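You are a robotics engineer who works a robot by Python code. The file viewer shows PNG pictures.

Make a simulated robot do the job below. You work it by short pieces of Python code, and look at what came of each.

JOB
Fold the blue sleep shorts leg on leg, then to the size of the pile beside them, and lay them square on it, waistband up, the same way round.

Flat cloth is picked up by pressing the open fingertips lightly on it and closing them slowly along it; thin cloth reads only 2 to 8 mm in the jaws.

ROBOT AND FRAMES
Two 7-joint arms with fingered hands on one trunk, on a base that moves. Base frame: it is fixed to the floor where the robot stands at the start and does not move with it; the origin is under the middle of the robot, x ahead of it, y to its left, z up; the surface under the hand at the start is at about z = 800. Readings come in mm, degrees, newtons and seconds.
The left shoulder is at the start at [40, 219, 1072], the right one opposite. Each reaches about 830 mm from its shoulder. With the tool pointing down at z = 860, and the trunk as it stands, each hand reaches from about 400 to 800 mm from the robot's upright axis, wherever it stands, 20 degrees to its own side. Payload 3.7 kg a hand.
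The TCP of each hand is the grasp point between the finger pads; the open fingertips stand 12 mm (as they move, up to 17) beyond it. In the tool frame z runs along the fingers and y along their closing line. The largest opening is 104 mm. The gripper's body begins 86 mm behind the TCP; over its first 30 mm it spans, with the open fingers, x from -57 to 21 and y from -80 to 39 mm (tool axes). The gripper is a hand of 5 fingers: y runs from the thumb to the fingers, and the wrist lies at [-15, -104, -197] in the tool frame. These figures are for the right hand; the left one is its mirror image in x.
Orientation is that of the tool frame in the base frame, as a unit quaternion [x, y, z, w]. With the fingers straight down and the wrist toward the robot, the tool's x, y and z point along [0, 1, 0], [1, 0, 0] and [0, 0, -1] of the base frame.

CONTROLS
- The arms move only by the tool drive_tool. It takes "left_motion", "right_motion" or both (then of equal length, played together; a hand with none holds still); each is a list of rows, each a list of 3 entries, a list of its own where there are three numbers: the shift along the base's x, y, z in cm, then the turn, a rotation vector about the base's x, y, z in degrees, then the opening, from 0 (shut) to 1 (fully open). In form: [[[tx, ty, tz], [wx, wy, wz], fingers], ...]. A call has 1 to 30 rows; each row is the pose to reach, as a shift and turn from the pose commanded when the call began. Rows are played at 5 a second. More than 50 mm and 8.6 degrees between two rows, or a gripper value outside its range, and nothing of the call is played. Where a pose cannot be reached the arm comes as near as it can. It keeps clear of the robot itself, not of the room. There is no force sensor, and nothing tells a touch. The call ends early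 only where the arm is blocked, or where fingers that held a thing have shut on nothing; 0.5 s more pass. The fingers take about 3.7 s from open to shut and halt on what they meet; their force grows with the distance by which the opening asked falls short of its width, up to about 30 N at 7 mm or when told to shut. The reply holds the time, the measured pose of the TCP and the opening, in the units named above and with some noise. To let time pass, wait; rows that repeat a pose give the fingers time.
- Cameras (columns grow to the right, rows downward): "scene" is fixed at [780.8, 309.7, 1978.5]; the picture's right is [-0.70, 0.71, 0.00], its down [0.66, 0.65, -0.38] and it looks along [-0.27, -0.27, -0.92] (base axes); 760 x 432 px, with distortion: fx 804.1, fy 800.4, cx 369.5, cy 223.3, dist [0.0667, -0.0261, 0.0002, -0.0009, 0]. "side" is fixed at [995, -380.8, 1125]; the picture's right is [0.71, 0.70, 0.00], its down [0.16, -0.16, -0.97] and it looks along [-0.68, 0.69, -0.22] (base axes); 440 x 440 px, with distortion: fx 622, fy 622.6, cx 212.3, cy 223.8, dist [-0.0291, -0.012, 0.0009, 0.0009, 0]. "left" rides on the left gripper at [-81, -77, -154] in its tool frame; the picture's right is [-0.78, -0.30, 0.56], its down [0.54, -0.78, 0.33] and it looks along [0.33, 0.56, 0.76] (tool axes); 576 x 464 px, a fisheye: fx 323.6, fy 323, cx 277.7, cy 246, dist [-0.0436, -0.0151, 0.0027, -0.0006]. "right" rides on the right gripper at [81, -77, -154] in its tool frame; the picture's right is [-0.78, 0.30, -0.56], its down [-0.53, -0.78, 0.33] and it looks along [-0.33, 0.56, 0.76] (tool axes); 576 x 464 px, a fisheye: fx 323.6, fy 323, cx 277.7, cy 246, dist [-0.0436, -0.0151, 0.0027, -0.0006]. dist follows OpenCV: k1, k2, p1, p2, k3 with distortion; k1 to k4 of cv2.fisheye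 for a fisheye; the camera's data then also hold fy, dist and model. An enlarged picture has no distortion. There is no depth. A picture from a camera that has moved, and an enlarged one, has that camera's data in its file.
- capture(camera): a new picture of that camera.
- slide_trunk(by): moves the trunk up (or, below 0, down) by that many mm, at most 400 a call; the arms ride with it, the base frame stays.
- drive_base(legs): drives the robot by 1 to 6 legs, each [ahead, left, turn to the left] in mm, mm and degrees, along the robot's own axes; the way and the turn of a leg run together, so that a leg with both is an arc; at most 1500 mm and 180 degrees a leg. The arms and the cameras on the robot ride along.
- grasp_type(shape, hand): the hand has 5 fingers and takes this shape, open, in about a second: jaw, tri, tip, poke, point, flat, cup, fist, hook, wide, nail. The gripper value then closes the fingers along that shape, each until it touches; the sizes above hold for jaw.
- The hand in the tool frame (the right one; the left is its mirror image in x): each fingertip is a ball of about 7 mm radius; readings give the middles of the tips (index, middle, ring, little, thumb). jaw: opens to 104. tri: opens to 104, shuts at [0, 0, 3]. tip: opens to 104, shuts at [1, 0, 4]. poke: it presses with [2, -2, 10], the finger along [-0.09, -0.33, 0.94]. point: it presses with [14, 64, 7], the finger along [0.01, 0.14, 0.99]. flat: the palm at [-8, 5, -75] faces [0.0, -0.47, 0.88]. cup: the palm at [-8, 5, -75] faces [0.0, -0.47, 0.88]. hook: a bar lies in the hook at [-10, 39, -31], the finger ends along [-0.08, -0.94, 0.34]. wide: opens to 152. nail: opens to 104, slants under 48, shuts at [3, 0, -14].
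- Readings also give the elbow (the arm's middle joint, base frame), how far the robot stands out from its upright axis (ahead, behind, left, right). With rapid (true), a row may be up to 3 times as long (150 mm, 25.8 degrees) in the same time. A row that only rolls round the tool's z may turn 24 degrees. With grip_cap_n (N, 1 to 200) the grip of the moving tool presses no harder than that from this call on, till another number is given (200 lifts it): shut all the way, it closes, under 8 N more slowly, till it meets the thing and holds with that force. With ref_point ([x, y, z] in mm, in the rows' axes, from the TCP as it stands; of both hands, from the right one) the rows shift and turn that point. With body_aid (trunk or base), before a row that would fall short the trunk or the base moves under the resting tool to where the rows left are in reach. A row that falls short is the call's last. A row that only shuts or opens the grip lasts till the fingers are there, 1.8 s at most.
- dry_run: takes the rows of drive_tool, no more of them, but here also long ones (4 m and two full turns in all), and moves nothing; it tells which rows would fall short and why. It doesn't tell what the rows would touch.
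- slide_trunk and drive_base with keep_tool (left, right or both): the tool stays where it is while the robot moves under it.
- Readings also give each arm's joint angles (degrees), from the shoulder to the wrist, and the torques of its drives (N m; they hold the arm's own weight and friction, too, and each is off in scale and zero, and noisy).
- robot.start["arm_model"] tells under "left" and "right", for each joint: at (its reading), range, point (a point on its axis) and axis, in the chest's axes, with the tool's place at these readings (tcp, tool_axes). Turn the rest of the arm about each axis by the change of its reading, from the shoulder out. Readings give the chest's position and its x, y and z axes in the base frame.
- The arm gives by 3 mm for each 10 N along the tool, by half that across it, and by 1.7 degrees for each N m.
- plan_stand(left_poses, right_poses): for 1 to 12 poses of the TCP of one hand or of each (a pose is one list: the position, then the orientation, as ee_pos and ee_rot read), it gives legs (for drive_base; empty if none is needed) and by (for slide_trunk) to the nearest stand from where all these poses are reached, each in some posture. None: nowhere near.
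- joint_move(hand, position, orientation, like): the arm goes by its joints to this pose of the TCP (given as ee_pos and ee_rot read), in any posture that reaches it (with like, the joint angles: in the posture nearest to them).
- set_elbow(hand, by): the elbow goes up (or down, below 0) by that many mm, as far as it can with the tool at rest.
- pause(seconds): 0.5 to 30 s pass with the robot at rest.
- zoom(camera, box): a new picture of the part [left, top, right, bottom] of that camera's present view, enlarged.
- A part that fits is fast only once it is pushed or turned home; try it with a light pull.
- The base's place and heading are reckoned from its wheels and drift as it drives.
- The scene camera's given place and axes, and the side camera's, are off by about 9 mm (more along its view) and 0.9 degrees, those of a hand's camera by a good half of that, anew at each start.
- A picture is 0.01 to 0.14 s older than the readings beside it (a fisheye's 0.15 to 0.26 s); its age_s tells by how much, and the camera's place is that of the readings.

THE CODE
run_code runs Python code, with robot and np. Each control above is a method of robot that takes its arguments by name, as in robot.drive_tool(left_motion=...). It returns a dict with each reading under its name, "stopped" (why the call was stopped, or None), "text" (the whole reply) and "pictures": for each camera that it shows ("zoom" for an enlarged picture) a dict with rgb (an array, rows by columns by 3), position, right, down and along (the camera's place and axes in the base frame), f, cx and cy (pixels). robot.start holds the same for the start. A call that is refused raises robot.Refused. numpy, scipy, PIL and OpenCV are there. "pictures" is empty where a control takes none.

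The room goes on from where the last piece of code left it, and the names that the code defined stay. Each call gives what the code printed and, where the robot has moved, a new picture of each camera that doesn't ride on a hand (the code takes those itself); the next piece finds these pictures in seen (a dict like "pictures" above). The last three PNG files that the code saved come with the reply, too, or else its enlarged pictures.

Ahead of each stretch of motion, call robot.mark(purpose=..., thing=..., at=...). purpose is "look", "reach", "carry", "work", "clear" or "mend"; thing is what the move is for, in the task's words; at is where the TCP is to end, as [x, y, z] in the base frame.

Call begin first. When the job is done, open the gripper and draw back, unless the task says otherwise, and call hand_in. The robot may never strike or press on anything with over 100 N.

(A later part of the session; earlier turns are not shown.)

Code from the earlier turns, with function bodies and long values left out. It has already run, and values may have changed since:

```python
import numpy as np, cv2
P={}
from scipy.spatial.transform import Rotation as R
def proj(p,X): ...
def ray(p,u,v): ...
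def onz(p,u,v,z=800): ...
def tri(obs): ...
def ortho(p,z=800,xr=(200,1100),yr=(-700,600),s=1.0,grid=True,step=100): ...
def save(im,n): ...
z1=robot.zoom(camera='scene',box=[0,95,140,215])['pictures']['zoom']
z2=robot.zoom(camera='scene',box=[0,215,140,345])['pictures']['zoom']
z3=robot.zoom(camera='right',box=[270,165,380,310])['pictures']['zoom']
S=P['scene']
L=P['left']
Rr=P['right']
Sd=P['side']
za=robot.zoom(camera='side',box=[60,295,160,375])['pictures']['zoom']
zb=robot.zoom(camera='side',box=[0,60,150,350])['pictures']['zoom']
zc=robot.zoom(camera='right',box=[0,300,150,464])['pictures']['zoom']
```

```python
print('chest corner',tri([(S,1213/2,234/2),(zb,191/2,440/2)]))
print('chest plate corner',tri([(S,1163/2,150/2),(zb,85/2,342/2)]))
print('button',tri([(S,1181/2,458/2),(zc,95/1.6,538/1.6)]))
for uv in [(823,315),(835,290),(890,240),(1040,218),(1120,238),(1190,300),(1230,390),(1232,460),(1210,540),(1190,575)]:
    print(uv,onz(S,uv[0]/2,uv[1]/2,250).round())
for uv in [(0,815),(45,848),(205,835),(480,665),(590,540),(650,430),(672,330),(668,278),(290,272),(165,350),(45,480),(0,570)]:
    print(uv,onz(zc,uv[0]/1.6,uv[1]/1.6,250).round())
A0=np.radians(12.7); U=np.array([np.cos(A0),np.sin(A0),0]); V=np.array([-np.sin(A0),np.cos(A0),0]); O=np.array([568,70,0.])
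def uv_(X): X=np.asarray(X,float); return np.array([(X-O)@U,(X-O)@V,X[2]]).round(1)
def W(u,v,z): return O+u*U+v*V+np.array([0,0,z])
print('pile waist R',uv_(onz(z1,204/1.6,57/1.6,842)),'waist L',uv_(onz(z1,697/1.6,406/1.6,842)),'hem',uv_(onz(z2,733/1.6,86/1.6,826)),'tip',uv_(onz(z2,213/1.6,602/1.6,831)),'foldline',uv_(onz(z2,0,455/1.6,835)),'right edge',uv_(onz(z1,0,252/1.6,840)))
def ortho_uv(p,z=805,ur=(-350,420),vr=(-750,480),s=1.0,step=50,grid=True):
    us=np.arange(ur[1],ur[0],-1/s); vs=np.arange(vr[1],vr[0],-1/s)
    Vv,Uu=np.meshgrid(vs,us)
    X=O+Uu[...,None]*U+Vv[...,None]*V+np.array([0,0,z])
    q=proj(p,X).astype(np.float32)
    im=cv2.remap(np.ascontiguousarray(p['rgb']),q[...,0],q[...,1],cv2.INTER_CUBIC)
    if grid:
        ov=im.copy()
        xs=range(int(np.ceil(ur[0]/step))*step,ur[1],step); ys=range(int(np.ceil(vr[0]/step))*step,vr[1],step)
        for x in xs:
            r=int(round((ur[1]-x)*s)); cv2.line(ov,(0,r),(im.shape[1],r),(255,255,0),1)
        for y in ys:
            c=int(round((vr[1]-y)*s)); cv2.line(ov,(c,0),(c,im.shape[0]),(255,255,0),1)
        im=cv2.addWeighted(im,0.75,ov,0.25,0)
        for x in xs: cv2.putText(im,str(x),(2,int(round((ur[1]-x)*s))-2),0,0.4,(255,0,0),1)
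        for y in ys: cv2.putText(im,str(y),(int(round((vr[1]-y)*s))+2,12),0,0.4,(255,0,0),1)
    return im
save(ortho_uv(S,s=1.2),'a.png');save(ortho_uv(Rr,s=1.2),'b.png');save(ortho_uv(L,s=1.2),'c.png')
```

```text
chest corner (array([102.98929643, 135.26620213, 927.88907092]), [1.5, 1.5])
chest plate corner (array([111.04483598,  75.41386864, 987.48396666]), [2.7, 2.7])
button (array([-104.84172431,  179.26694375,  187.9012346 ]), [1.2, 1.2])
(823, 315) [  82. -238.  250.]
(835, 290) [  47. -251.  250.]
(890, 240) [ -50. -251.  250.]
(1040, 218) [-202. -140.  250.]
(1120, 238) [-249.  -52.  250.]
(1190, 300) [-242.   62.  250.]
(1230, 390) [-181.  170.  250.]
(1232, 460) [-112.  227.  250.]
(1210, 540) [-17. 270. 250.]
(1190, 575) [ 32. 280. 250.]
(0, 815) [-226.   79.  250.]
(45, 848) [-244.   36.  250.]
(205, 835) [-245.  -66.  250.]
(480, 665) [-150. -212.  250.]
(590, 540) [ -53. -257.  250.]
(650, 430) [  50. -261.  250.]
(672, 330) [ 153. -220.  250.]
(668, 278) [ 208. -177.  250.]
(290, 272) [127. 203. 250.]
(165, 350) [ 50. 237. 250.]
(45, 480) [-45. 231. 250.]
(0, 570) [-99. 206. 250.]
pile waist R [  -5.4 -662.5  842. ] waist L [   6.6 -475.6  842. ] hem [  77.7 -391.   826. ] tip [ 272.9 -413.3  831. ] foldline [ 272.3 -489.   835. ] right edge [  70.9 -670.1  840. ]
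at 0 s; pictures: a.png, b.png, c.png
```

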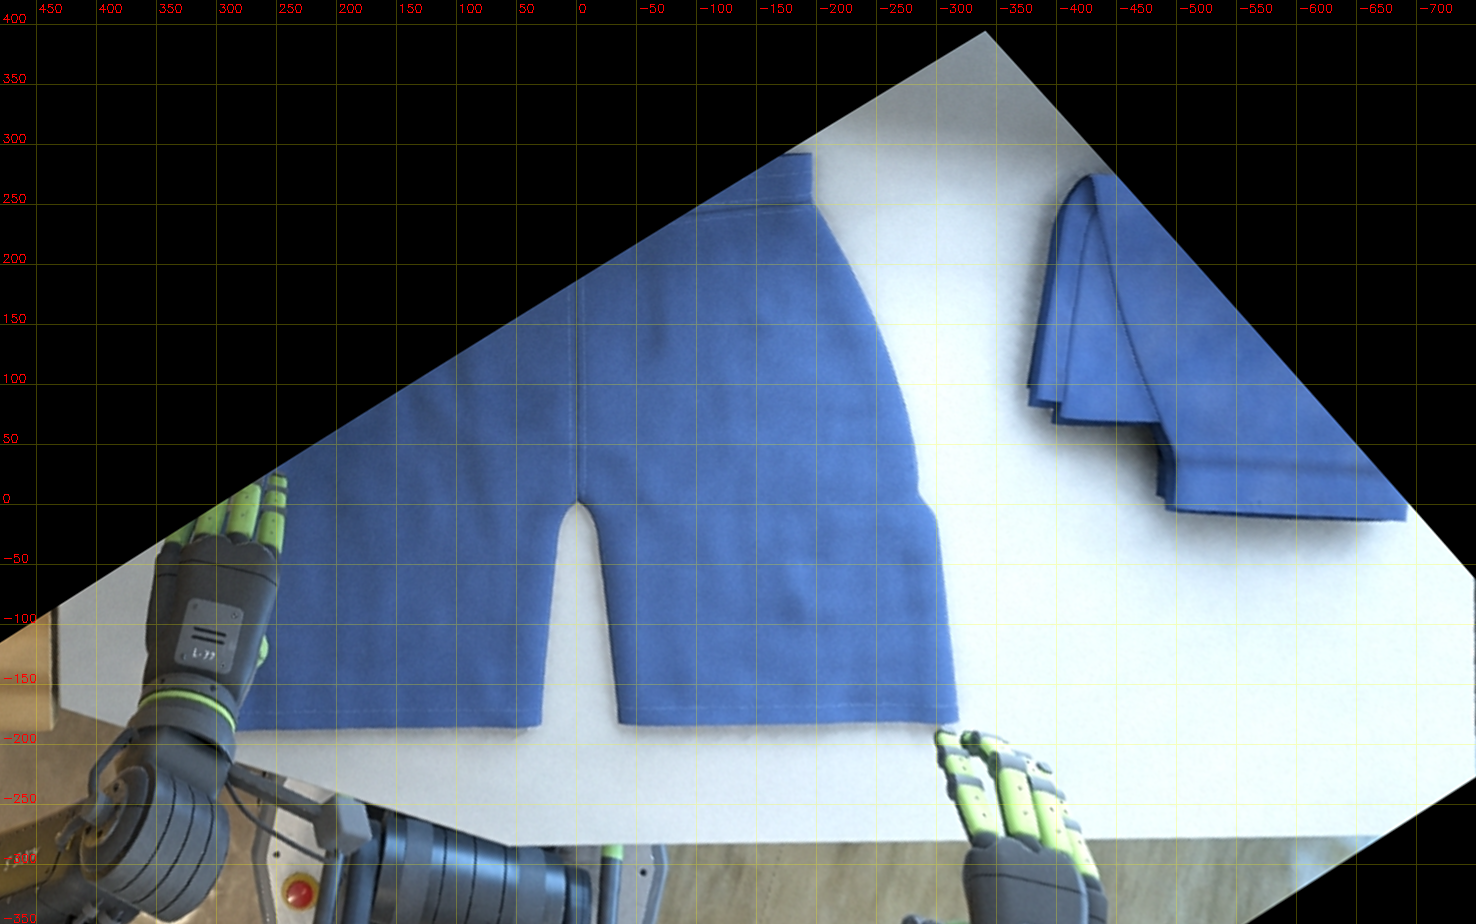

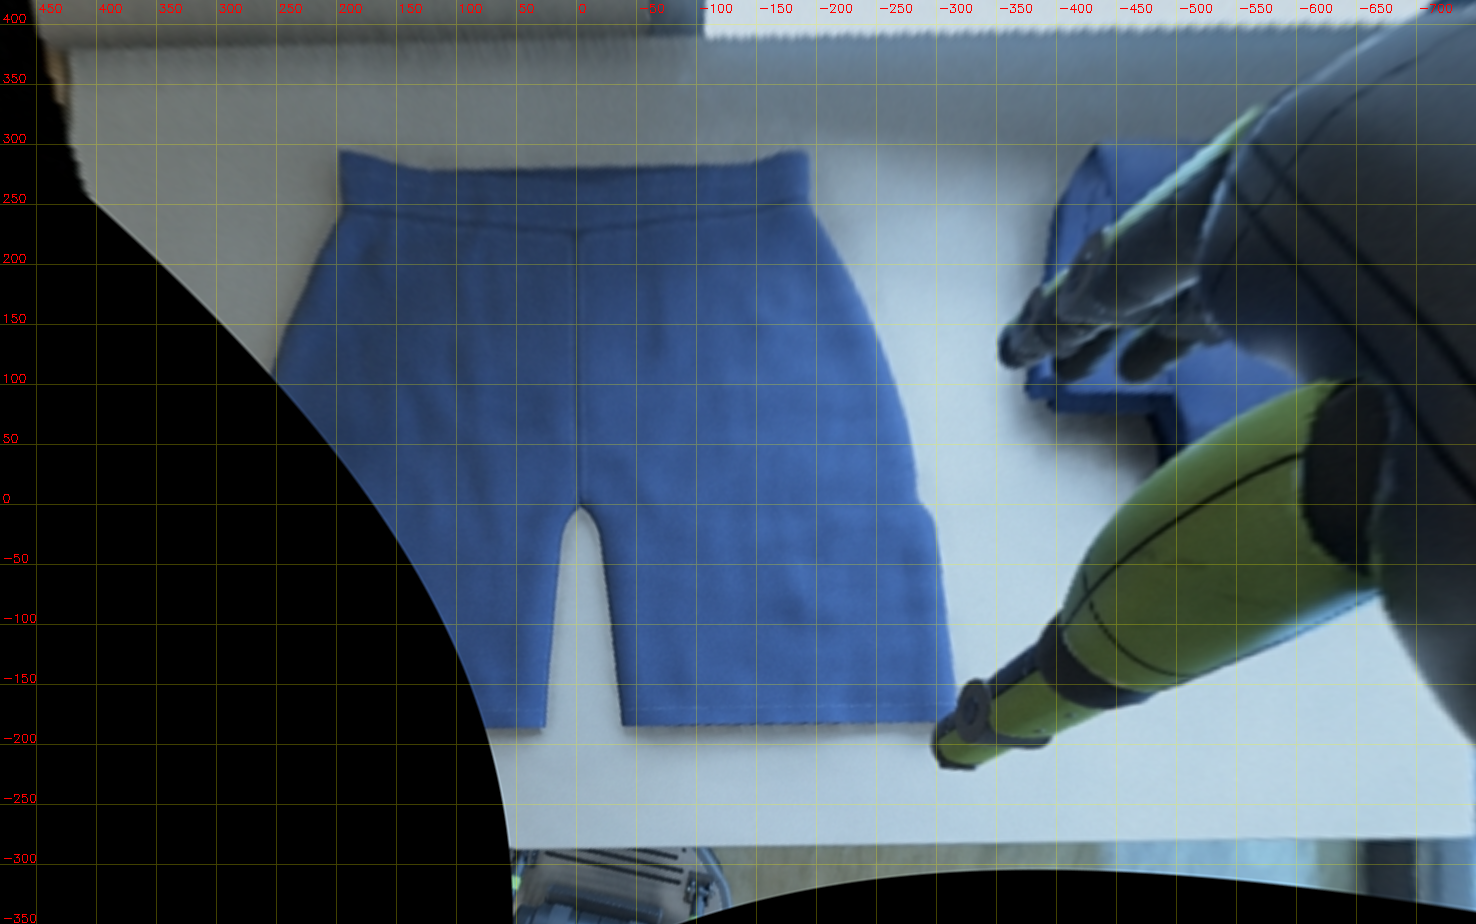

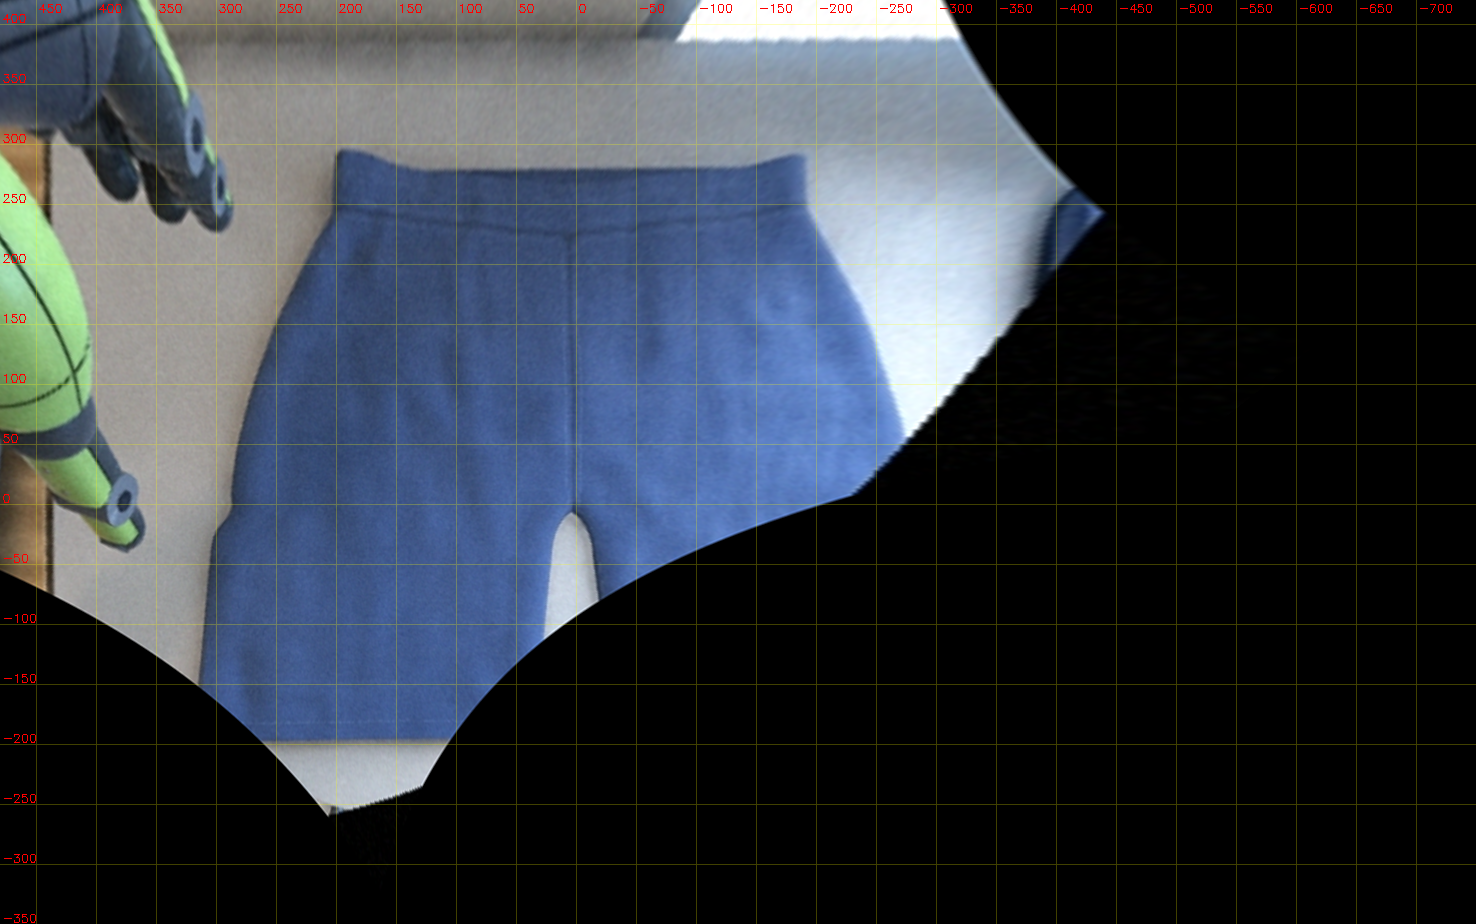

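```python
from scipy.optimize import least_squares
AM=robot.start['arm_model']
def fk(h,q):
    m=AM[h]; Rm=np.eye(3); t=np.zeros(3); pts=[]
    for i in range(7):
        p=np.array(m['point'][i]); a=np.array(m['axis'][i]); a=a/np.linalg.norm(a)
        pts.append(Rm@p+t)
        Ri=R.from_rotvec(a*np.radians(q[i]-m['at'][i])).as_matrix()
        t=t+Rm@(p-Ri@p); Rm=Rm@Ri
    return Rm@np.array(m['tcp'])+t, Rm@np.array(m['tool_axes']).T, np.array(pts)
def ik(h,pos,Rt,q0=None,w=0.02):
    m=AM[h]; lo,hi=np.array(m['range']).T
    if q0 is None: q0=np.array(m['at'])
    def f(q):
        p,Rm,_=fk(h,q)
        return np.r_[p-pos,300*R.from_matrix(Rm@Rt.T).as_rotvec(),w*(q-q0)]
    s=least_squares(f,np.clip(q0,lo+3.1,hi-3.1),bounds=(lo+3,hi-3))
    return s.x,np.linalg.norm(s.fun[:6])
RD=np.array([[0,1,0],[1,0,0],[0,0,-1.]]).T
def Rz(d): return R.from_euler('z',d,degrees=True).as_matrix()
def ori(yaw,roll=0,pitch=0):
    # yaw from u; roll>0: wrist leans to +v (left); pitch>0: tips point ahead along tool y
    Rm=Rz(12.7+yaw)@R.from_euler('y',-pitch,degrees=True).as_matrix()@RD
    return R.from_rotvec(-U*np.radians(roll)).as_matrix()@Rm
def torobot(stand,pos,Rt,cz=1071.6):
    c=W(stand[0],stand[1],cz); Rb=Rz(12.7+stand[2])
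    return Rb.T@(pos-c),Rb.T@Rt
def segd(a,b,c,d):
    t=np.linspace(0,1,25)[:,None]; A=a+(b-a)*t; B=c+(d-c)*t
    return np.linalg.norm(A[:,None]-B[None],axis=-1).min()
def caps(h,q):
    p,Rm,J=fk(h,q); s=1 if h=='right' else -1
    return [(J[1],J[3],55),(J[3],J[5],50),(J[5],p+Rm@[-15*s,-10,-80],50),(p+Rm@[-15*s,0,-70],p,45),(p+Rm@[81*s,-77,-154],p+Rm@[81*s,-77,-155],30)]
def clear(ql,qr):
    cl,cr=caps('left',ql),caps('right',qr)
    d=min(segd(a,b,c,e)-r-s for a,b,r in cl for c,e,s in cr)
    dc=1e9
    for cs in (cl,cr):
        for a,b,r in cs[1:]:
            X=a+(b-a)*np.linspace(0,1,15)[:,None]
            e=np.maximum(np.abs(X-[0,0,-20])-[110,135,125],0); dc=min(dc,np.linalg.norm(e,axis=1).min()-r)
    return round(d),round(dc)
def evalseq(seq,cz=1071.6):
    ql=np.array(AM['left']['at']);qr=np.array(AM['right']['at'])
    for st,(pl,ol),(pr,orr) in seq:
        ql,el=ik('left',*torobot(st,W(*pl),ori(*ol),cz),ql); qr,er=ik('right',*torobot(st,W(*pr),ori(*orr),cz),qr)
        print(st,'L',round(el,1),ql.round(),'elbz',round(fk('left',ql)[2][3][2]+cz),'R',round(er,1),qr.round(),'elbz',round(fk('right',qr)[2][3][2]+cz),'clear',clear(ql,qr))
print(ori(0,30).round(2))
for s1,s2 in [((-480,0,-25),(-480,330,-35)),((-490,-20,-25),(-490,280,-25)),((-470,30,-15),(-470,330,-30))]:
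    evalseq([(s1,((255,-178,815),(-20,0)),((-145,-298,815),(20,0))),
         (s1,((255,-90,920),(-20,5)),((-145,-150,970),(20,5))),
         (s2,((255,90,920),(-20,20)),((-145,150,970),(20,20))),
         (s2,((255,170,835),(-20,35)),((-145,290,835),(20,35)))])
    print()
```

```text
[[-0.19  0.98  0.11]
 [ 0.84  0.22 -0.49]
 [-0.5  -0.   -0.87]]
(-480, 0, -25) L 0.1 [ 78.   4. -60.  25.  44. -57.  27.] elbz 1018 R 0.0 [ 84.  56. -95. 121.  65. -50.  28.] elbz 1049 clear (243, 178)
(-480, 0, -25) L 0.0 [ 79.  26. -55.  57.  50. -72.  30.] elbz 1027 R 0.0 [107.  29. -86. 125.  78. -74.  55.] elbz 1156 clear (188, 110)
(-480, 330, -35) L 0.0 [ 75.  25. -51.  54.  47. -62.  42.] elbz 1011 R 0.0 [111.  15. -89. 117.  77. -78.  45.] elbz 1184 clear (137, 98)
(-480, 330, -35) L 0.0 [ 53.  42. -43.  70.  56. -41.  42.] elbz 936 R 0.9 [  73.  -20.  -91.  103.   37. -112.   45.] elbz 986 clear (34, 26)

(-490, -20, -25) L 0.1 [ 78.   7. -60.  27.  44. -57.  25.] elbz 1016 R 0.0 [ 83.  52. -94. 121.  63. -51.  32.] elbz 1046 clear (243, 178)
(-490, -20, -25) L 0.0 [ 79.  28. -54.  56.  51. -72.  27.] elbz 1028 R 0.0 [106.  24. -85. 122.  77. -75.  56.] elbz 1156 clear (172, 110)
(-490, 280, -25) L 0.0 [ 79.  14. -51.  41.  52. -57.  31.] elbz 1027 R 0.0 [112.  15. -89. 119.  77. -84.  56.] elbz 1190 clear (101, 95)
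(-490, 280, -25) L 0.0 [ 58.  30. -42.  58.  63. -42.  25.] elbz 937 R 7.8 [  77.  -20.  -92.   99.   42. -112.   54.] elbz 1006 clear (14, 45)

(-470, 30, -15) L 33.3 [ 82. -15. -65.   8.  48. -48.  23.] elbz 1039 R 0.0 [  87.   76. -100.  128.   66.  -46.   25.] elbz 1063 clear (221, 165)
(-470, 30, -15) L 0.0 [ 86.   3. -61.  32.  53. -64.  23.] elbz 1061 R 0.0 [112.  47. -89. 135.  81. -74.  56.] elbz 1158 clear (194, 108)
(-470, 330, -30) L 0.0 [ 78.  18. -55.  49.  49. -59.  41.] elbz 1023 R 0.0 [114.  20. -92. 123.  78. -78.  50.] elbz 1198 clear (142, 95)
(-470, 330, -30) L 0.0 [ 57.  36. -48.  67.  56. -40.  42.] elbz 940 R 0.0 [ 102.  -20. -104.  107.   63.  -92.   69.] elbz 1126 clear (43, 25)
at 0 s; pictures: none, as the robot has not moved
```

```python
def ride(s1,ang,piv=(900,0)):
    c,s=np.cos(np.radians(ang)),np.sin(np.radians(ang)); d=np.array(s1[:2])-piv
    return (round(piv[0]+c*d[0]-s*d[1]),round(piv[1]+s*d[0]+c*d[1]),s1[2]+ang)
for cz in (1071.6,):
  for s1,ang,yl,yr in [((-460,-330,30),-15,-20,20),((-460,-330,25),-16,-30,20),((-470,-300,28),-14,-30,30),((-470,-280,20),-14,-30,20)]:
    s2=ride(s1,ang); f=np.sin(np.radians(-ang/2))
    evalseq([(s1,((-145,-298,815),(yl,0)),((255,-178,815),(yr,0))),
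         (s1,((-140,-1040*f,970),(yl,10)),((260,-640*f,920),(yr,10))),
         (s2,((-140,1040*f,970),(yl+ang,10)),((260,640*f,920),(yr+ang,10))),
         (s2,((-145,290,835),(yl+ang,35)),((255,170,835),(yr+ang,30)))],cz)
    print()
```

```text
(-460, -330, 30) L 0.0 [ 57.   4. -78. 122.  33. -93.  52.] elbz 901 R 0.0 [ 85.  28. -93.  57.  62. -57.  50.] elbz 1046 clear (89, 37)
(-460, -330, 30) L 0.0 [ 64.  26. -42. 124.  71. -94.  34.] elbz 961 R 16.8 [ 94.  -6. -88.   8.  67. -65.  25.] elbz 1097 clear (101, 136)
(-499, 33, 15) L 0.0 [ 64.  26. -42. 126.  69. -92.  34.] elbz 957 R 9.6 [ 94.  -6. -89.   8.  66. -64.  25.] elbz 1095 clear (98, 129)
(-499, 33, 15) L 0.0 [ 14.  34.  -1. 110.  89. -79. -16.] elbz 822 R 71.1 [ 85. -18. -99.   8.  52. -65.  36.] elbz 1044 clear (185, 173)

(-460, -330, 25) L 0.0 [ 56.  10. -75. 125.  38. -88.  44.] elbz 901 R 0.0 [ 85.  18. -92.  48.  64. -55.  44.] elbz 1044 clear (104, 49)
(-460, -330, 25) L 0.0 [ 63.  32. -40. 126.  77. -89.  27.] elbz 963 R 29.8 [ 94. -11. -88.   8.  67. -64.  24.] elbz 1095 clear (94, 129)
(-498, 58, 9) L 0.0 [ 63.  33. -40. 128.  75. -88.  28.] elbz 960 R 21.7 [ 94. -11. -89.   8.  66. -62.  25.] elbz 1093 clear (91, 121)
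(-498, 58, 9) L 0.0 [  8.  34.   6. 113.  93. -80. -25.] elbz 815 R 77.9 [ 84. -20. -90.  11.  43. -65.  36.] elbz 1043 clear (178, 168)

(-470, -300, 28) L 0.0 [ 57.   2. -78. 118.  37. -87.  44.] elbz 906 R 0.0 [ 84.  30. -89.  55.  69. -51.  31.] elbz 1040 clear (86, 38)
(-470, -300, 28) L 0.0 [ 65.  26. -43. 122.  75. -90.  26.] elbz 961 R 16.5 [ 94.  -4. -86.   8.  73. -63.  10.] elbz 1098 clear (103, 136)
(-502, 40, 14) L 0.0 [ 64.  26. -43. 124.  73. -89.  26.] elbz 958 R 9.8 [ 94.  -4. -87.   8.  72. -61.  10.] elbz 1097 clear (100, 129)
(-502, 40, 14) L 0.0 [ 15.  34.  -2. 108.  94. -80. -26.] elbz 824 R 68.9 [ 86. -17. -97.   8.  58. -62.  22.] elbz 1048 clear (177, 175)

(-470, -280, 20) L 0.0 [ 57.   5. -77. 121.  34. -91.  50.] elbz 903 R 0.0 [ 84.  16. -91.  45.  67. -53.  37.] elbz 1042 clear (72, 48)
(-470, -280, 20) L 0.0 [ 63.  31. -40. 129.  74. -92.  34.] elbz 960 R 32.8 [ 94. -12. -89.   8.  70. -62.  21.] elbz 1095 clear (86, 120)
(-497, 60, 6) L 0.0 [ 62.  31. -40. 131.  71. -91.  34.] elbz 958 R 25.9 [ 94. -12. -89.   8.  68. -60.  22.] elbz 1093 clear (83, 113)
(-497, 60, 6) L 0.0 [  4.  29.  14. 117.  90. -85. -22.] elbz 800 R 85.5 [ 84. -20. -90.  15.  43. -64.  35.] elbz 1043 clear (174, 168)
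at 0 s; pictures: none, as the robot has not moved
```

```python
for cz in (1071.6,):
  for s1,ang,yl,yr,piv in [((-430,-320,36),-18,-15,25,(900,0)),((-425,-300,35),-17,-15,25,(900,-60)),((-440,-300,32),-17,-20,25,(950,-60))]:
    s2=ride(s1,ang,piv); f=np.sin(np.radians(-ang/2))
    a=(piv[0]+140)*f; b=(piv[0]-255)*f
    evalseq([(s1,((-145,-298,815),(yl,0)),((255,-178,815),(yr,0))),
         (s1,((-140,-a,960),(yl,15)),((255,-b,910),(yr,0,10))),
         (s2,((-140,a,960),(yl+ang,15)),((255,b,910),(yr+ang,0,10))),
         (s2,((-145,290,835),(yl+ang,35)),((255,170,830),(yr+ang,15,10)))],cz)
    print(a,b)
```

```text
(-430, -320, 36) L 0.0 [ 56.  -2. -83. 124.  30. -97.  58.] elbz 897 R 0.0 [ 85.  44. -93.  77.  58. -58.  55.] elbz 1050 clear (72, -7)
(-430, -320, 36) L 0.0 [ 61.  17. -45. 128.  66. -95.  43.] elbz 936 R 0.0 [ 92.  35. -92.  75.  52. -63.  61.] elbz 1083 clear (185, 100)
(-464, 107, 18) L 0.0 [ 60.  18. -45. 132.  62. -93.  44.] elbz 931 R 0.0 [ 92.  36. -92.  76.  52. -63.  61.] elbz 1083 clear (189, 87)
(-464, 107, 18) L 0.0 [ 12.  34. -13. 124.  80. -71.  -3.] elbz 816 R 0.0 [ 87.  15. -99.  56.  46. -66.  60.] elbz 1054 clear (220, 142)
162.6918436418401 100.90022995094891
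(-425, -300, 35) L 0.0 [ 56.  -5. -84. 124.  29. -99.  60.] elbz 897 R 0.0 [ 85.  46. -93.  80.  58. -58.  55.] elbz 1051 clear (61, -11)
(-425, -300, 35) L 0.0 [ 60.  16. -44. 131.  65. -97.  46.] elbz 933 R 0.0 [ 92.  37. -91.  78.  52. -63.  61.] elbz 1083 clear (186, 90)
(-437, 98, 18) L 0.0 [ 59.  17. -44. 138.  61. -97.  49.] elbz 926 R 0.0 [ 93.  38. -92.  84.  51. -66.  64.] elbz 1083 clear (192, 61)
(-437, 98, 18) L 0.0 [  5.  30.  -4. 128.  79. -77.  -4.] elbz 800 R 0.0 [ 88.  17. -99.  64.  45. -70.  64.] elbz 1056 clear (220, 124)
153.72178757479506 95.33707017859885
(-440, -300, 32) L 0.0 [ 56.  -2. -82. 122.  31. -95.  56.] elbz 899 R 0.0 [ 85.  40. -93.  72.  60. -56.  50.] elbz 1048 clear (72, 1)
(-440, -300, 32) L 0.0 [ 61.  19. -45. 129.  67. -93.  42.] elbz 937 R 0.0 [ 92.  32. -91.  72.  54. -60.  57.] elbz 1082 clear (181, 99)
(-449, 117, 15) L 0.0 [ 59.  20. -45. 136.  63. -93.  45.] elbz 931 R 0.0 [ 92.  34. -91.  77.  52. -63.  60.] elbz 1083 clear (188, 69)
(-449, 117, 15) L 0.0 [  5.  33.  -6. 128.  81. -72.  -7.] elbz 807 R 0.0 [ 87.  14. -99.  59.  46. -67.  60.] elbz 1055 clear (218, 120)
161.11225813127558 102.72754073507939
at 0 s; pictures: none, as the robot has not moved
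```

```python
last=robot.start
def pose(h,r=None):
    r=r or last
    return np.array(r[h+'_ee_pos'],float),R.from_quat(r[h+'_ee_rot']).as_matrix()
def row(p0,R0,p,Rm,g): return [((p-p0)/10).tolist(),np.degrees(R.from_matrix(Rm@R0.T).as_rotvec()).tolist(),float(g)]
def here(stand,pos,Rt,dz=0):
    p,Rm=torobot(stand,pos,Rt,1071.6+dz)
    ax=np.array(last['chest axes']).T; yaw=np.degrees(np.arctan2(ax[1,0],ax[0,0]))
    return np.array(last['chest position'])+Rz(yaw)@p,Rz(yaw)@Rm
def dry(seq,dz=0):
    ml=[row(*pose('left'),*here(st,W(*l[0]),ori(*l[1]),dz),0.5) for st,l,r in seq]
    mr=[row(*pose('right'),*here(st,W(*r[0]),ori(*r[1]),dz),0.5) for st,l,r in seq]
    return robot.dry_run(left_motion=ml,right_motion=mr)
s1=(-455,-335,33);ang=-17;piv=(950,-60);s2=ride(s1,ang,piv);print(s2)
yl,yr=-20,25
seq=[(s1,((-145,-298,900),(yl,0)),((255,-178,900),(yr,0))),
(s1,((-145,-298,812),(yl,0)),((255,-178,812),(yr,0))),
(s1,((-140,-161,960),(yl,15)),((255,-103,910),(yr,0,10))),
(s2,((-145,290,835),(yl+ang,35)),((255,170,830),(yr+ang,15,10)))]
for n in range(1,5):
    r=dry(seq[:n],40); print(r['text']); 
print(r.keys())
```

```text
(-474, 88, 16)
every row is in reach
left fingertips at the last pose, as now bent (base frame): [[311.0, -188.0, 858.0], [325.0, -178.0, 857.0], [340.0, -169.0, 861.0], [350.0, -157.0, 880.0], [246.0, -91.0, 859.0]]
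right fingertips at the last pose, as now bent (base frame): [[740.0, -257.0, 858.0], [738.0, -274.0, 857.0], [736.0, -291.0, 861.0], [732.0, -306.0, 880.0], [623.0, -247.0, 859.0]]
every row is in reach
left fingertips at the last pose, as now bent (base frame): [[311.0, -188.0, 770.0], [325.0, -178.0, 769.0], [340.0, -169.0, 773.0], [350.0, -157.0, 792.0], [246.0, -91.0, 771.0]]
right fingertips at the last pose, as now bent (base frame): [[740.0, -257.0, 770.0], [738.0, -274.0, 769.0], [736.0, -291.0, 773.0], [732.0, -306.0, 792.0], [623.0, -247.0, 771.0]]
every row is in reach
left fingertips at the last pose, as now bent (base frame): [[390.0, -75.0, 925.0], [404.0, -67.0, 920.0], [418.0, -57.0, 920.0], [431.0, -42.0, 934.0], [324.0, 21.0, 914.0]]
right fingertips at the last pose, as now bent (base frame): [[780.0, -194.0, 878.0], [779.0, -211.0, 878.0], [776.0, -228.0, 882.0], [769.0, -242.0, 900.0], [665.0, -184.0, 859.0]]
every row is in reach
left fingertips at the last pose, as now bent (base frame): [[404.0, 59.0, 817.0], [418.0, 66.0, 808.0], [432.0, 75.0, 804.0], [444.0, 95.0, 812.0], [335.0, 143.0, 774.0]]
right fingertips at the last pose, as now bent (base frame): [[782.0, -123.0, 795.0], [781.0, -140.0, 798.0], [778.0, -155.0, 806.0], [773.0, -164.0, 828.0], [666.0, -117.0, 782.0]]
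dict_keys(['stopped', 'text', 'every row is in reach', 'left fingertips at the last pose, as now bent (base frame)', 'right fingertips at the last pose, as now bent (base frame)', 'pictures'])
at 0 s; pictures: scene, side
```

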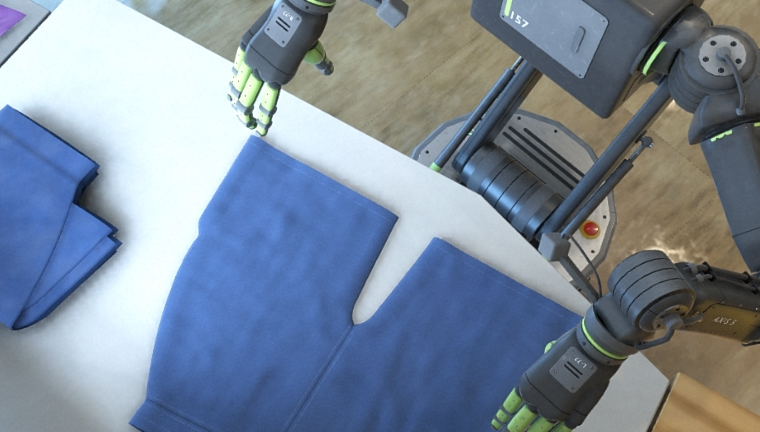

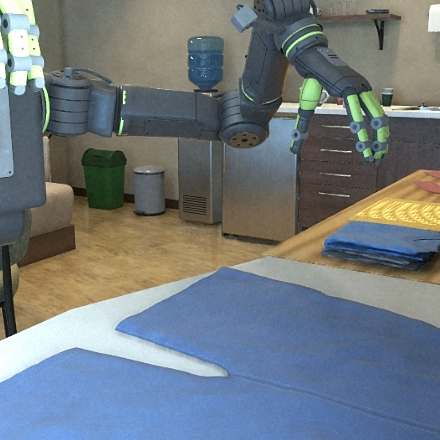

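```python
from scipy.spatial.transform import Slerp
from scipy.interpolate import PchipInterpolator
CMD={h:[*pose(h),1.0] for h in ('left','right')}
def sync():
    for h in CMD: CMD[h][0],CMD[h][1]=pose(h)
def rep(r):
    print('t',r['time'],'stopped',r['stopped'])
    for h in ('left','right'):
        p,Rm=pose(h,r)
        print(h,'uv',uv_(p),'err',(p-CMD[h][0]).round(1),'aerr',round(np.degrees(R.from_matrix(Rm@CMD[h][1].T).magnitude()),1),'w',r[h+'_width'],'elb',uv_(r[h+'_elbow']).round(),'q',np.round(r[h+'_joint angles']),'tq',r[h+'_joint torques'])
def path(h,wps,n,ease=True):
    ps=np.array([CMD[h][0]]+[w[0] for w in wps]); Rs=[CMD[h][1]]+[w[1] for w in wps]; gs=np.array([CMD[h][2]]+[w[2] for w in wps])
    k=np.linspace(0,1,len(ps)); t=np.arange(1,n+1)/n
    if ease: t=0.5*t+0.5*(3*t**2-2*t**3)
    t=np.clip(t,0,1)
    pp=PchipInterpolator(k,ps)(t); rr=Slerp(k,R.from_matrix(Rs))(t).as_matrix(); gg=np.interp(t,k,gs)
    return [(pp[i],rr[i],gg[i]) for i in range(n)]
def play(T,dry=False,show=True,**kw):
    global last
    args={h+'_motion':[row(CMD[h][0],CMD[h][1],*x) for x in T[h]] for h in T}
    if dry:
        r=robot.dry_run(**args); print(r['text'].split('left fingertips')[0].split('right fingertips')[0]); return r
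    r=robot.drive_tool(**args,**kw); last=r
    for h in T: CMD[h]=[np.array(T[h][-1][0]),T[h][-1][1],T[h][-1][2]]
    if show: rep(r)
    if r['stopped']: print(r['text'])
    return r
def move(n,left=None,right=None,ease=True,**kw):
    T={}
    if left: T['left']=path('left',left,n,ease)
    if right: T['right']=path('right',right,n,ease)
    return play(T,**kw)
def cap(c): return robot.capture(camera=c)['pictures'][c]
pl,Rl=here(s1,W(-145,-298,945),ori(yl)); pr,Rr_=here(s1,W(255,-178,945),ori(yr))
print(pl,pr)
move(15,left=[(pl,Rl,0.6)],right=[(pr,Rr_,0.6)],dry=True)
robot.mark(purpose='reach',thing='blue sleep shorts, right hem and waistband corners',at=W(-145,-298,945).tolist())
r=move(15,left=[(pl,Rl,0.6)],right=[(pr,Rr_,0.6)])
print(r['left_fingertips'],r['right_fingertips'],r['chest position'])
L1=cap('left');R1=cap('right')
save(cv2.resize(L1['rgb'],None,fx=2,fy=2,interpolation=cv2.INTER_CUBIC),'a.png');save(cv2.resize(R1['rgb'],None,fx=2,fy=2,interpolation=cv2.INTER_CUBIC),'b.png')
```

```text
[ 282.13952036 -136.90728984  945.        ] [ 682.96443174 -254.12243569  945.        ]
every row is in reach

t 4.2 stopped None
left uv [-325.3 -139.6  946. ] err [-0.8 -0.8  1. ] aerr 0.3 w 63.7 elb [-176.  178. 1063.] q [ 87.   1. -73. 122.  62. -91.  64.] tq [12.11, -0.21, 6.6, -1.26, -0.84, 0.23, 0.06]
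right uv [  40.  -342.8  946.5] err [-0.6 -1.5  1.5] aerr 0.2 w 62.9 elb [-347. -382. 1102.] q [ 96.  34. -86.  63.  68. -70.  40.] tq [16.65, -1.14, 4.94, 0.99, -0.54, 0.54, -0.04]
[[-5.8, 38.1, 4.0], [10.5, 38.4, 4.1], [27.1, 39.1, -0.3], [43.7, 41.1, -11.6], [0.1, -39.1, 2.7]] [[5.9, 38.0, 3.5], [-11.8, 38.0, 4.2], [-26.8, 38.5, -0.1], [-42.9, 40.6, -12.2], [0.1, -39.1, 3.2]] [2.4, -1.6, 1071.3]
at 4 s; pictures: scene, side, a.png, b.png
```

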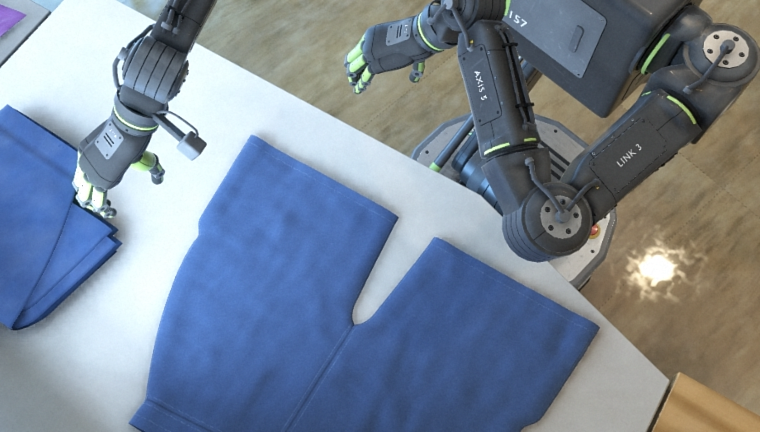

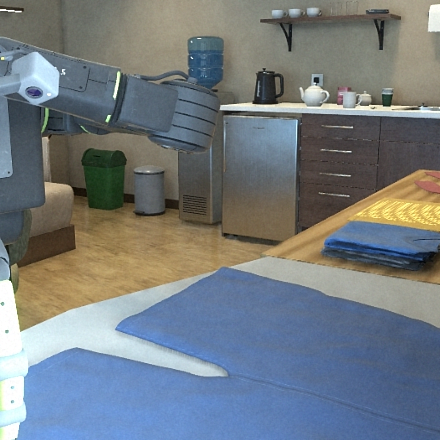

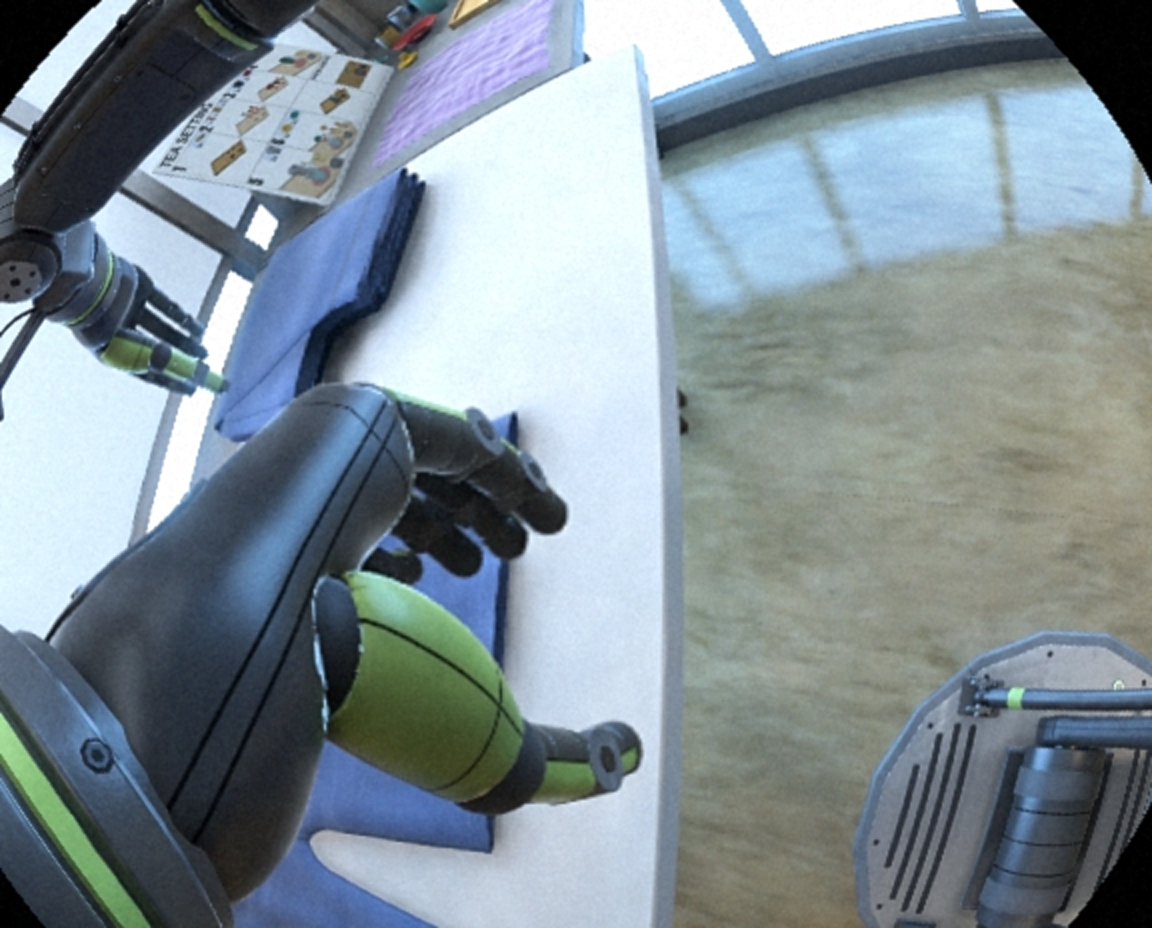

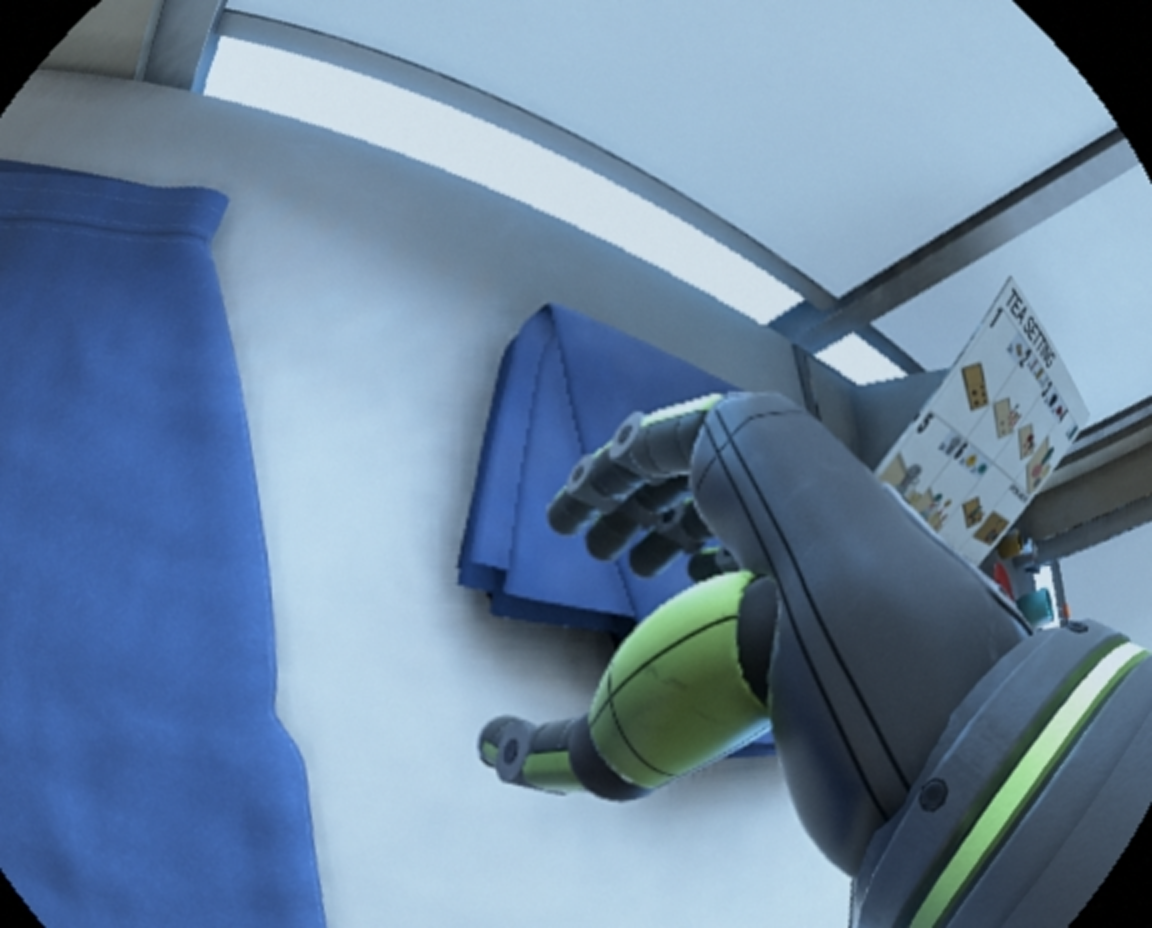

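```python
print(uv_(L1['position']))
print('dark',uv_(onz(L1,683/2,400/2,0)),uv_(onz(L1,683/2,428/2,0)))
for z in (0,100,200,300): print(z,uv_(onz(L1,683/2,520/2,z)),uv_(onz(L1,675/2,900/2,z)))
zz=robot.zoom(camera='left',box=[300,150,400,250])['pictures']['zoom']; save(zz['rgb'],'a.png')
zp=robot.zoom(camera='left',box=[90,70,240,240])['pictures']['zoom']; save(cv2.resize(zp['rgb'],None,fx=2,fy=2,interpolation=cv2.INTER_CUBIC),'b.png')
S1=seen['scene']
a=ortho_uv(L1,z=840,ur=(-100,400),vr=(-780,-280),s=1.4);b=ortho_uv(R1,z=840,ur=(-100,400),vr=(-780,-280),s=1.4)
save(np.hstack([a,b]),'c.png')
print('hem L outer',uv_(onz(S1,599,326,805)),'hem R outer',uv_(onz(S1,251,135,805)))
print('hem R outer tri',tri([(S1,251,135),(L1,516/2,411/2)]),'inner',tri([(S1,398.5,217),(L1,492/2,851/2),(Rr,68,348.5)]),'crotch',tri([(S1,353.5,325),(L1,309/2,840/2),(Rr,83,223.5),(L,528.5,190)]))
print('waist R',tri([(S1,129,423),(R1,229/2,198/2),(L,879/2,71/2)]))
```

```text
[-432.7 -103.6 1100.6]
dark [  28.6 -787.3    0. ] [  31.2 -721.     0. ]
0 [  36.3 -520.5    0. ] [ 27.3 218.1   0. ]
100 [  -6.3 -482.6  100. ] [-14.5 188.9 100. ]
200 [ -48.9 -444.8  200. ] [-56.3 159.7 200. ]
300 [ -91.5 -406.9  300. ] [-98.1 130.4 300. ]
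hem L outer [-188.9  310.4  805. ] hem R outer [-179.9 -317.4  805. ]
hem R outer tri (array([ 460.61760419, -280.44701586,  798.03428043]), [2.0, 2.0]) inner (array([394.25313058,  -4.30883066, 797.16942679]), [2.0, 8.0, 6.0]) crotch (array([566.83627266,  69.8364267 , 799.11127723]), [4.4, 7.9, 4.4, 4.3])
waist R (array([896.63838569, -56.46842607, 800.59397182]), [0.6, 0.1, 0.5])
at 4 s; pictures: a.png, b.png, c.png
```

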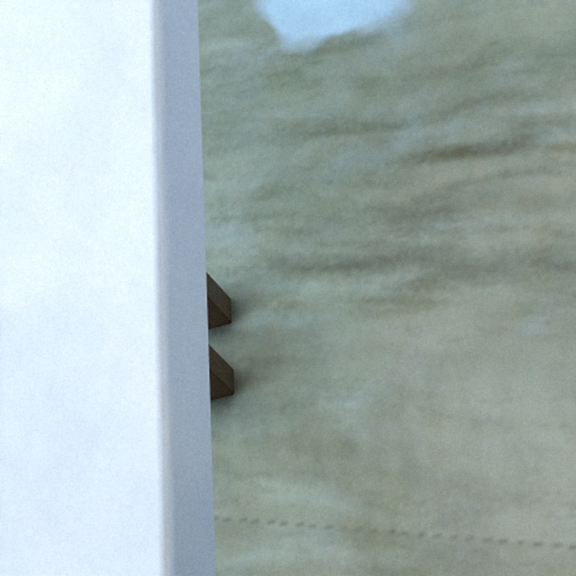

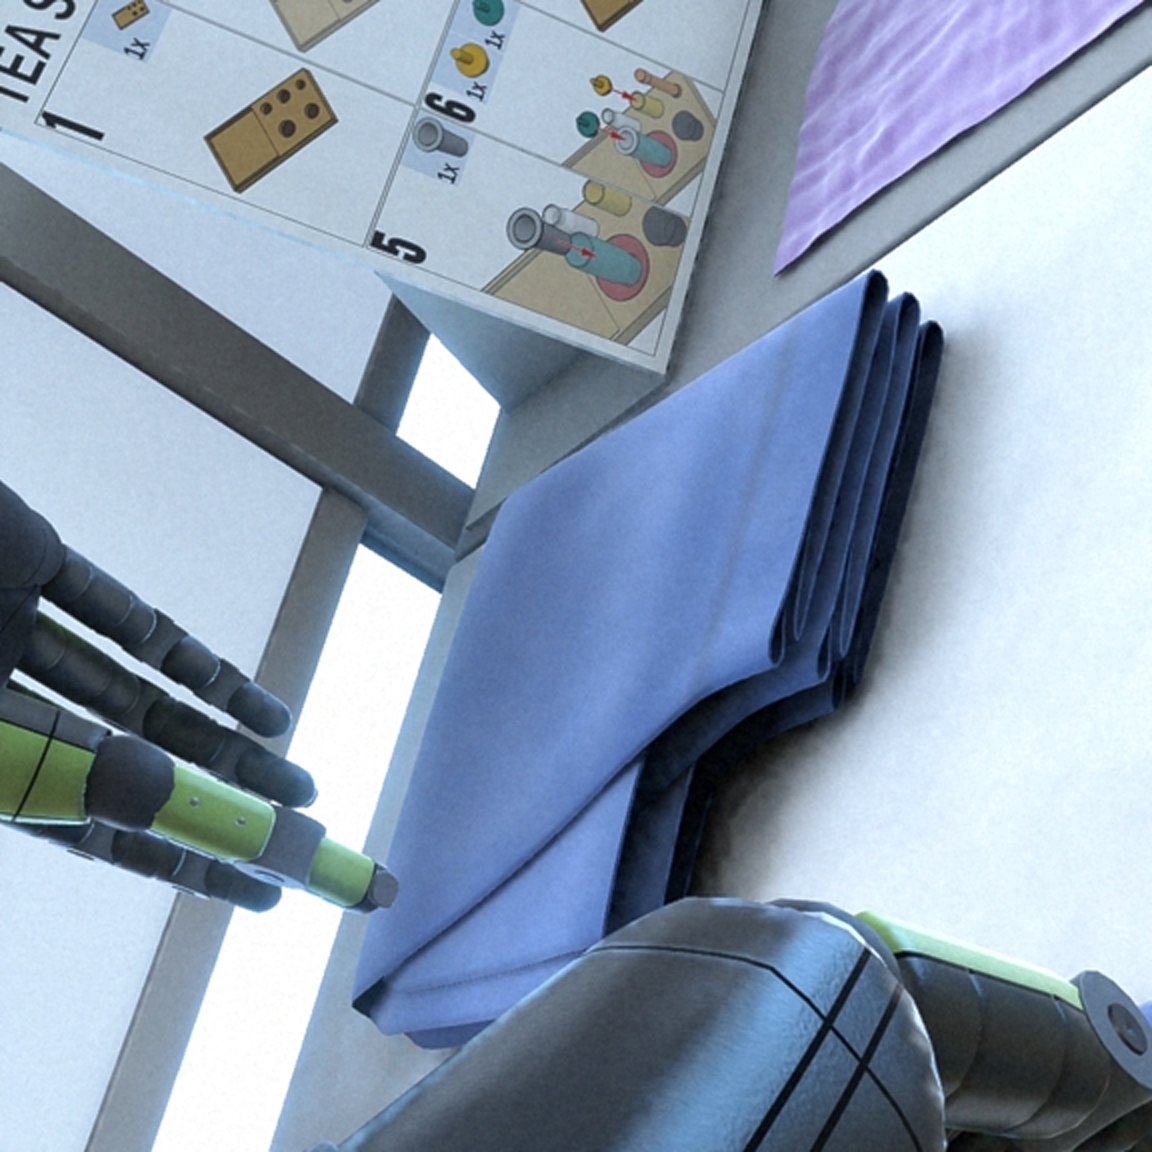

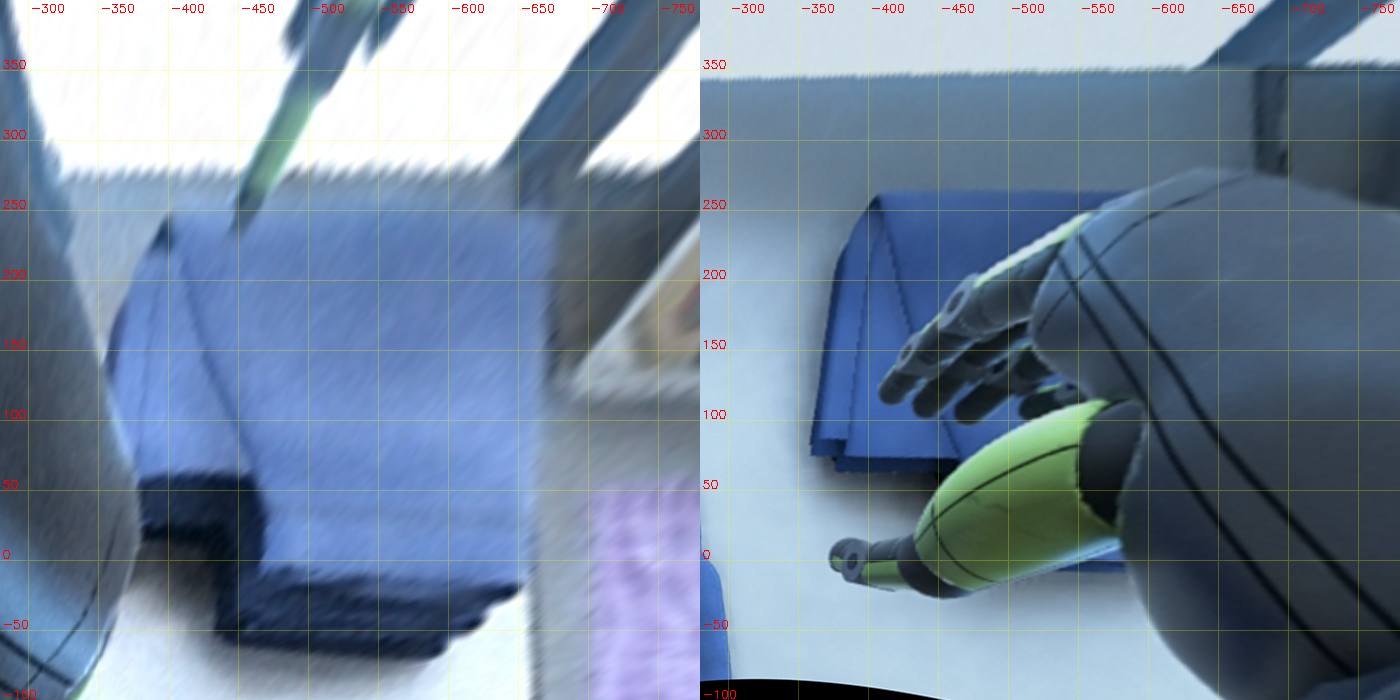

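```python
def standnow():
    ax=np.array(last['chest axes']).T; yaw=np.degrees(np.arctan2(ax[1,0],ax[0,0]))
    x,y,h=last['robot x, y, heading']
    return np.array([x,y,0.]),yaw
def legto(st):
    p,h=standnow(); d=W(st[0],st[1],0)-p; th=12.7+st[2]-h; t=np.radians(th)
    k=(t/2)/np.sin(t/2) if abs(t)>1e-4 else 1
    b=Rz(-h-th/2)@d*k
    return [float(b[0]),float(b[1]),float(th)]
def drive(legs,**kw):
    global last
    r=robot.drive_base(legs=legs,**kw); last=r; sync(); rep(r)
    p,h=standnow(); print('stand',uv_(p)[:2],round(h-12.7,1),r['robot x, y, heading'],r['chest position'])
    if r['stopped']: print(r['text'])
    return r
lg=legto(s1);print(lg)
robot.mark(purpose='reach',thing='blue sleep shorts, right hem and waistband corners',at=W(-145,-298,945).tolist())
r=drive([lg])
L2=cap('left');R2=cap('right');S2=cap('scene')
save(cv2.resize(L2['rgb'],None,fx=2,fy=2,interpolation=cv2.INTER_CUBIC),'a.png');save(cv2.resize(R2['rgb'],None,fx=2,fy=2,interpolation=cv2.INTER_CUBIC),'b.png')
save(np.hstack([ortho_uv(L2,z=803,ur=(-320,400),vr=(-500,0),s=1.3),ortho_uv(R2,z=803,ur=(-320,400),vr=(-500,0),s=1.3)]),'c.png')
```

```text
[44.91892407138421, -415.1591048708607, 45.7]
t 7.1 stopped None
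left uv [-147.  -292.9  946.8] err [0. 0. 0.] aerr 0.0 w 63.7 elb [-268.   37. 1063.] q [ 87.   1. -73. 122.  62. -91.  64.] tq [12.31, -1.06, 6.4, -1.05, -1.03, 0.36, 0.02]
right uv [ 253.3 -175.1  947.6] err [0. 0. 0.] aerr 0.0 w 62.9 elb [  12. -480. 1102.] q [ 96.  34. -86.  63.  68. -70.  40.] tq [15.82, -0.02, 5.01, 0.45, -0.46, 0.63, -0.07]
stand [-455.3 -332.3] 32.8 [196.9, -354.3, 45.6] [196.7, -351.5, 1071.4]
at 7 s; pictures: scene, side, a.png, b.png, c.png
```

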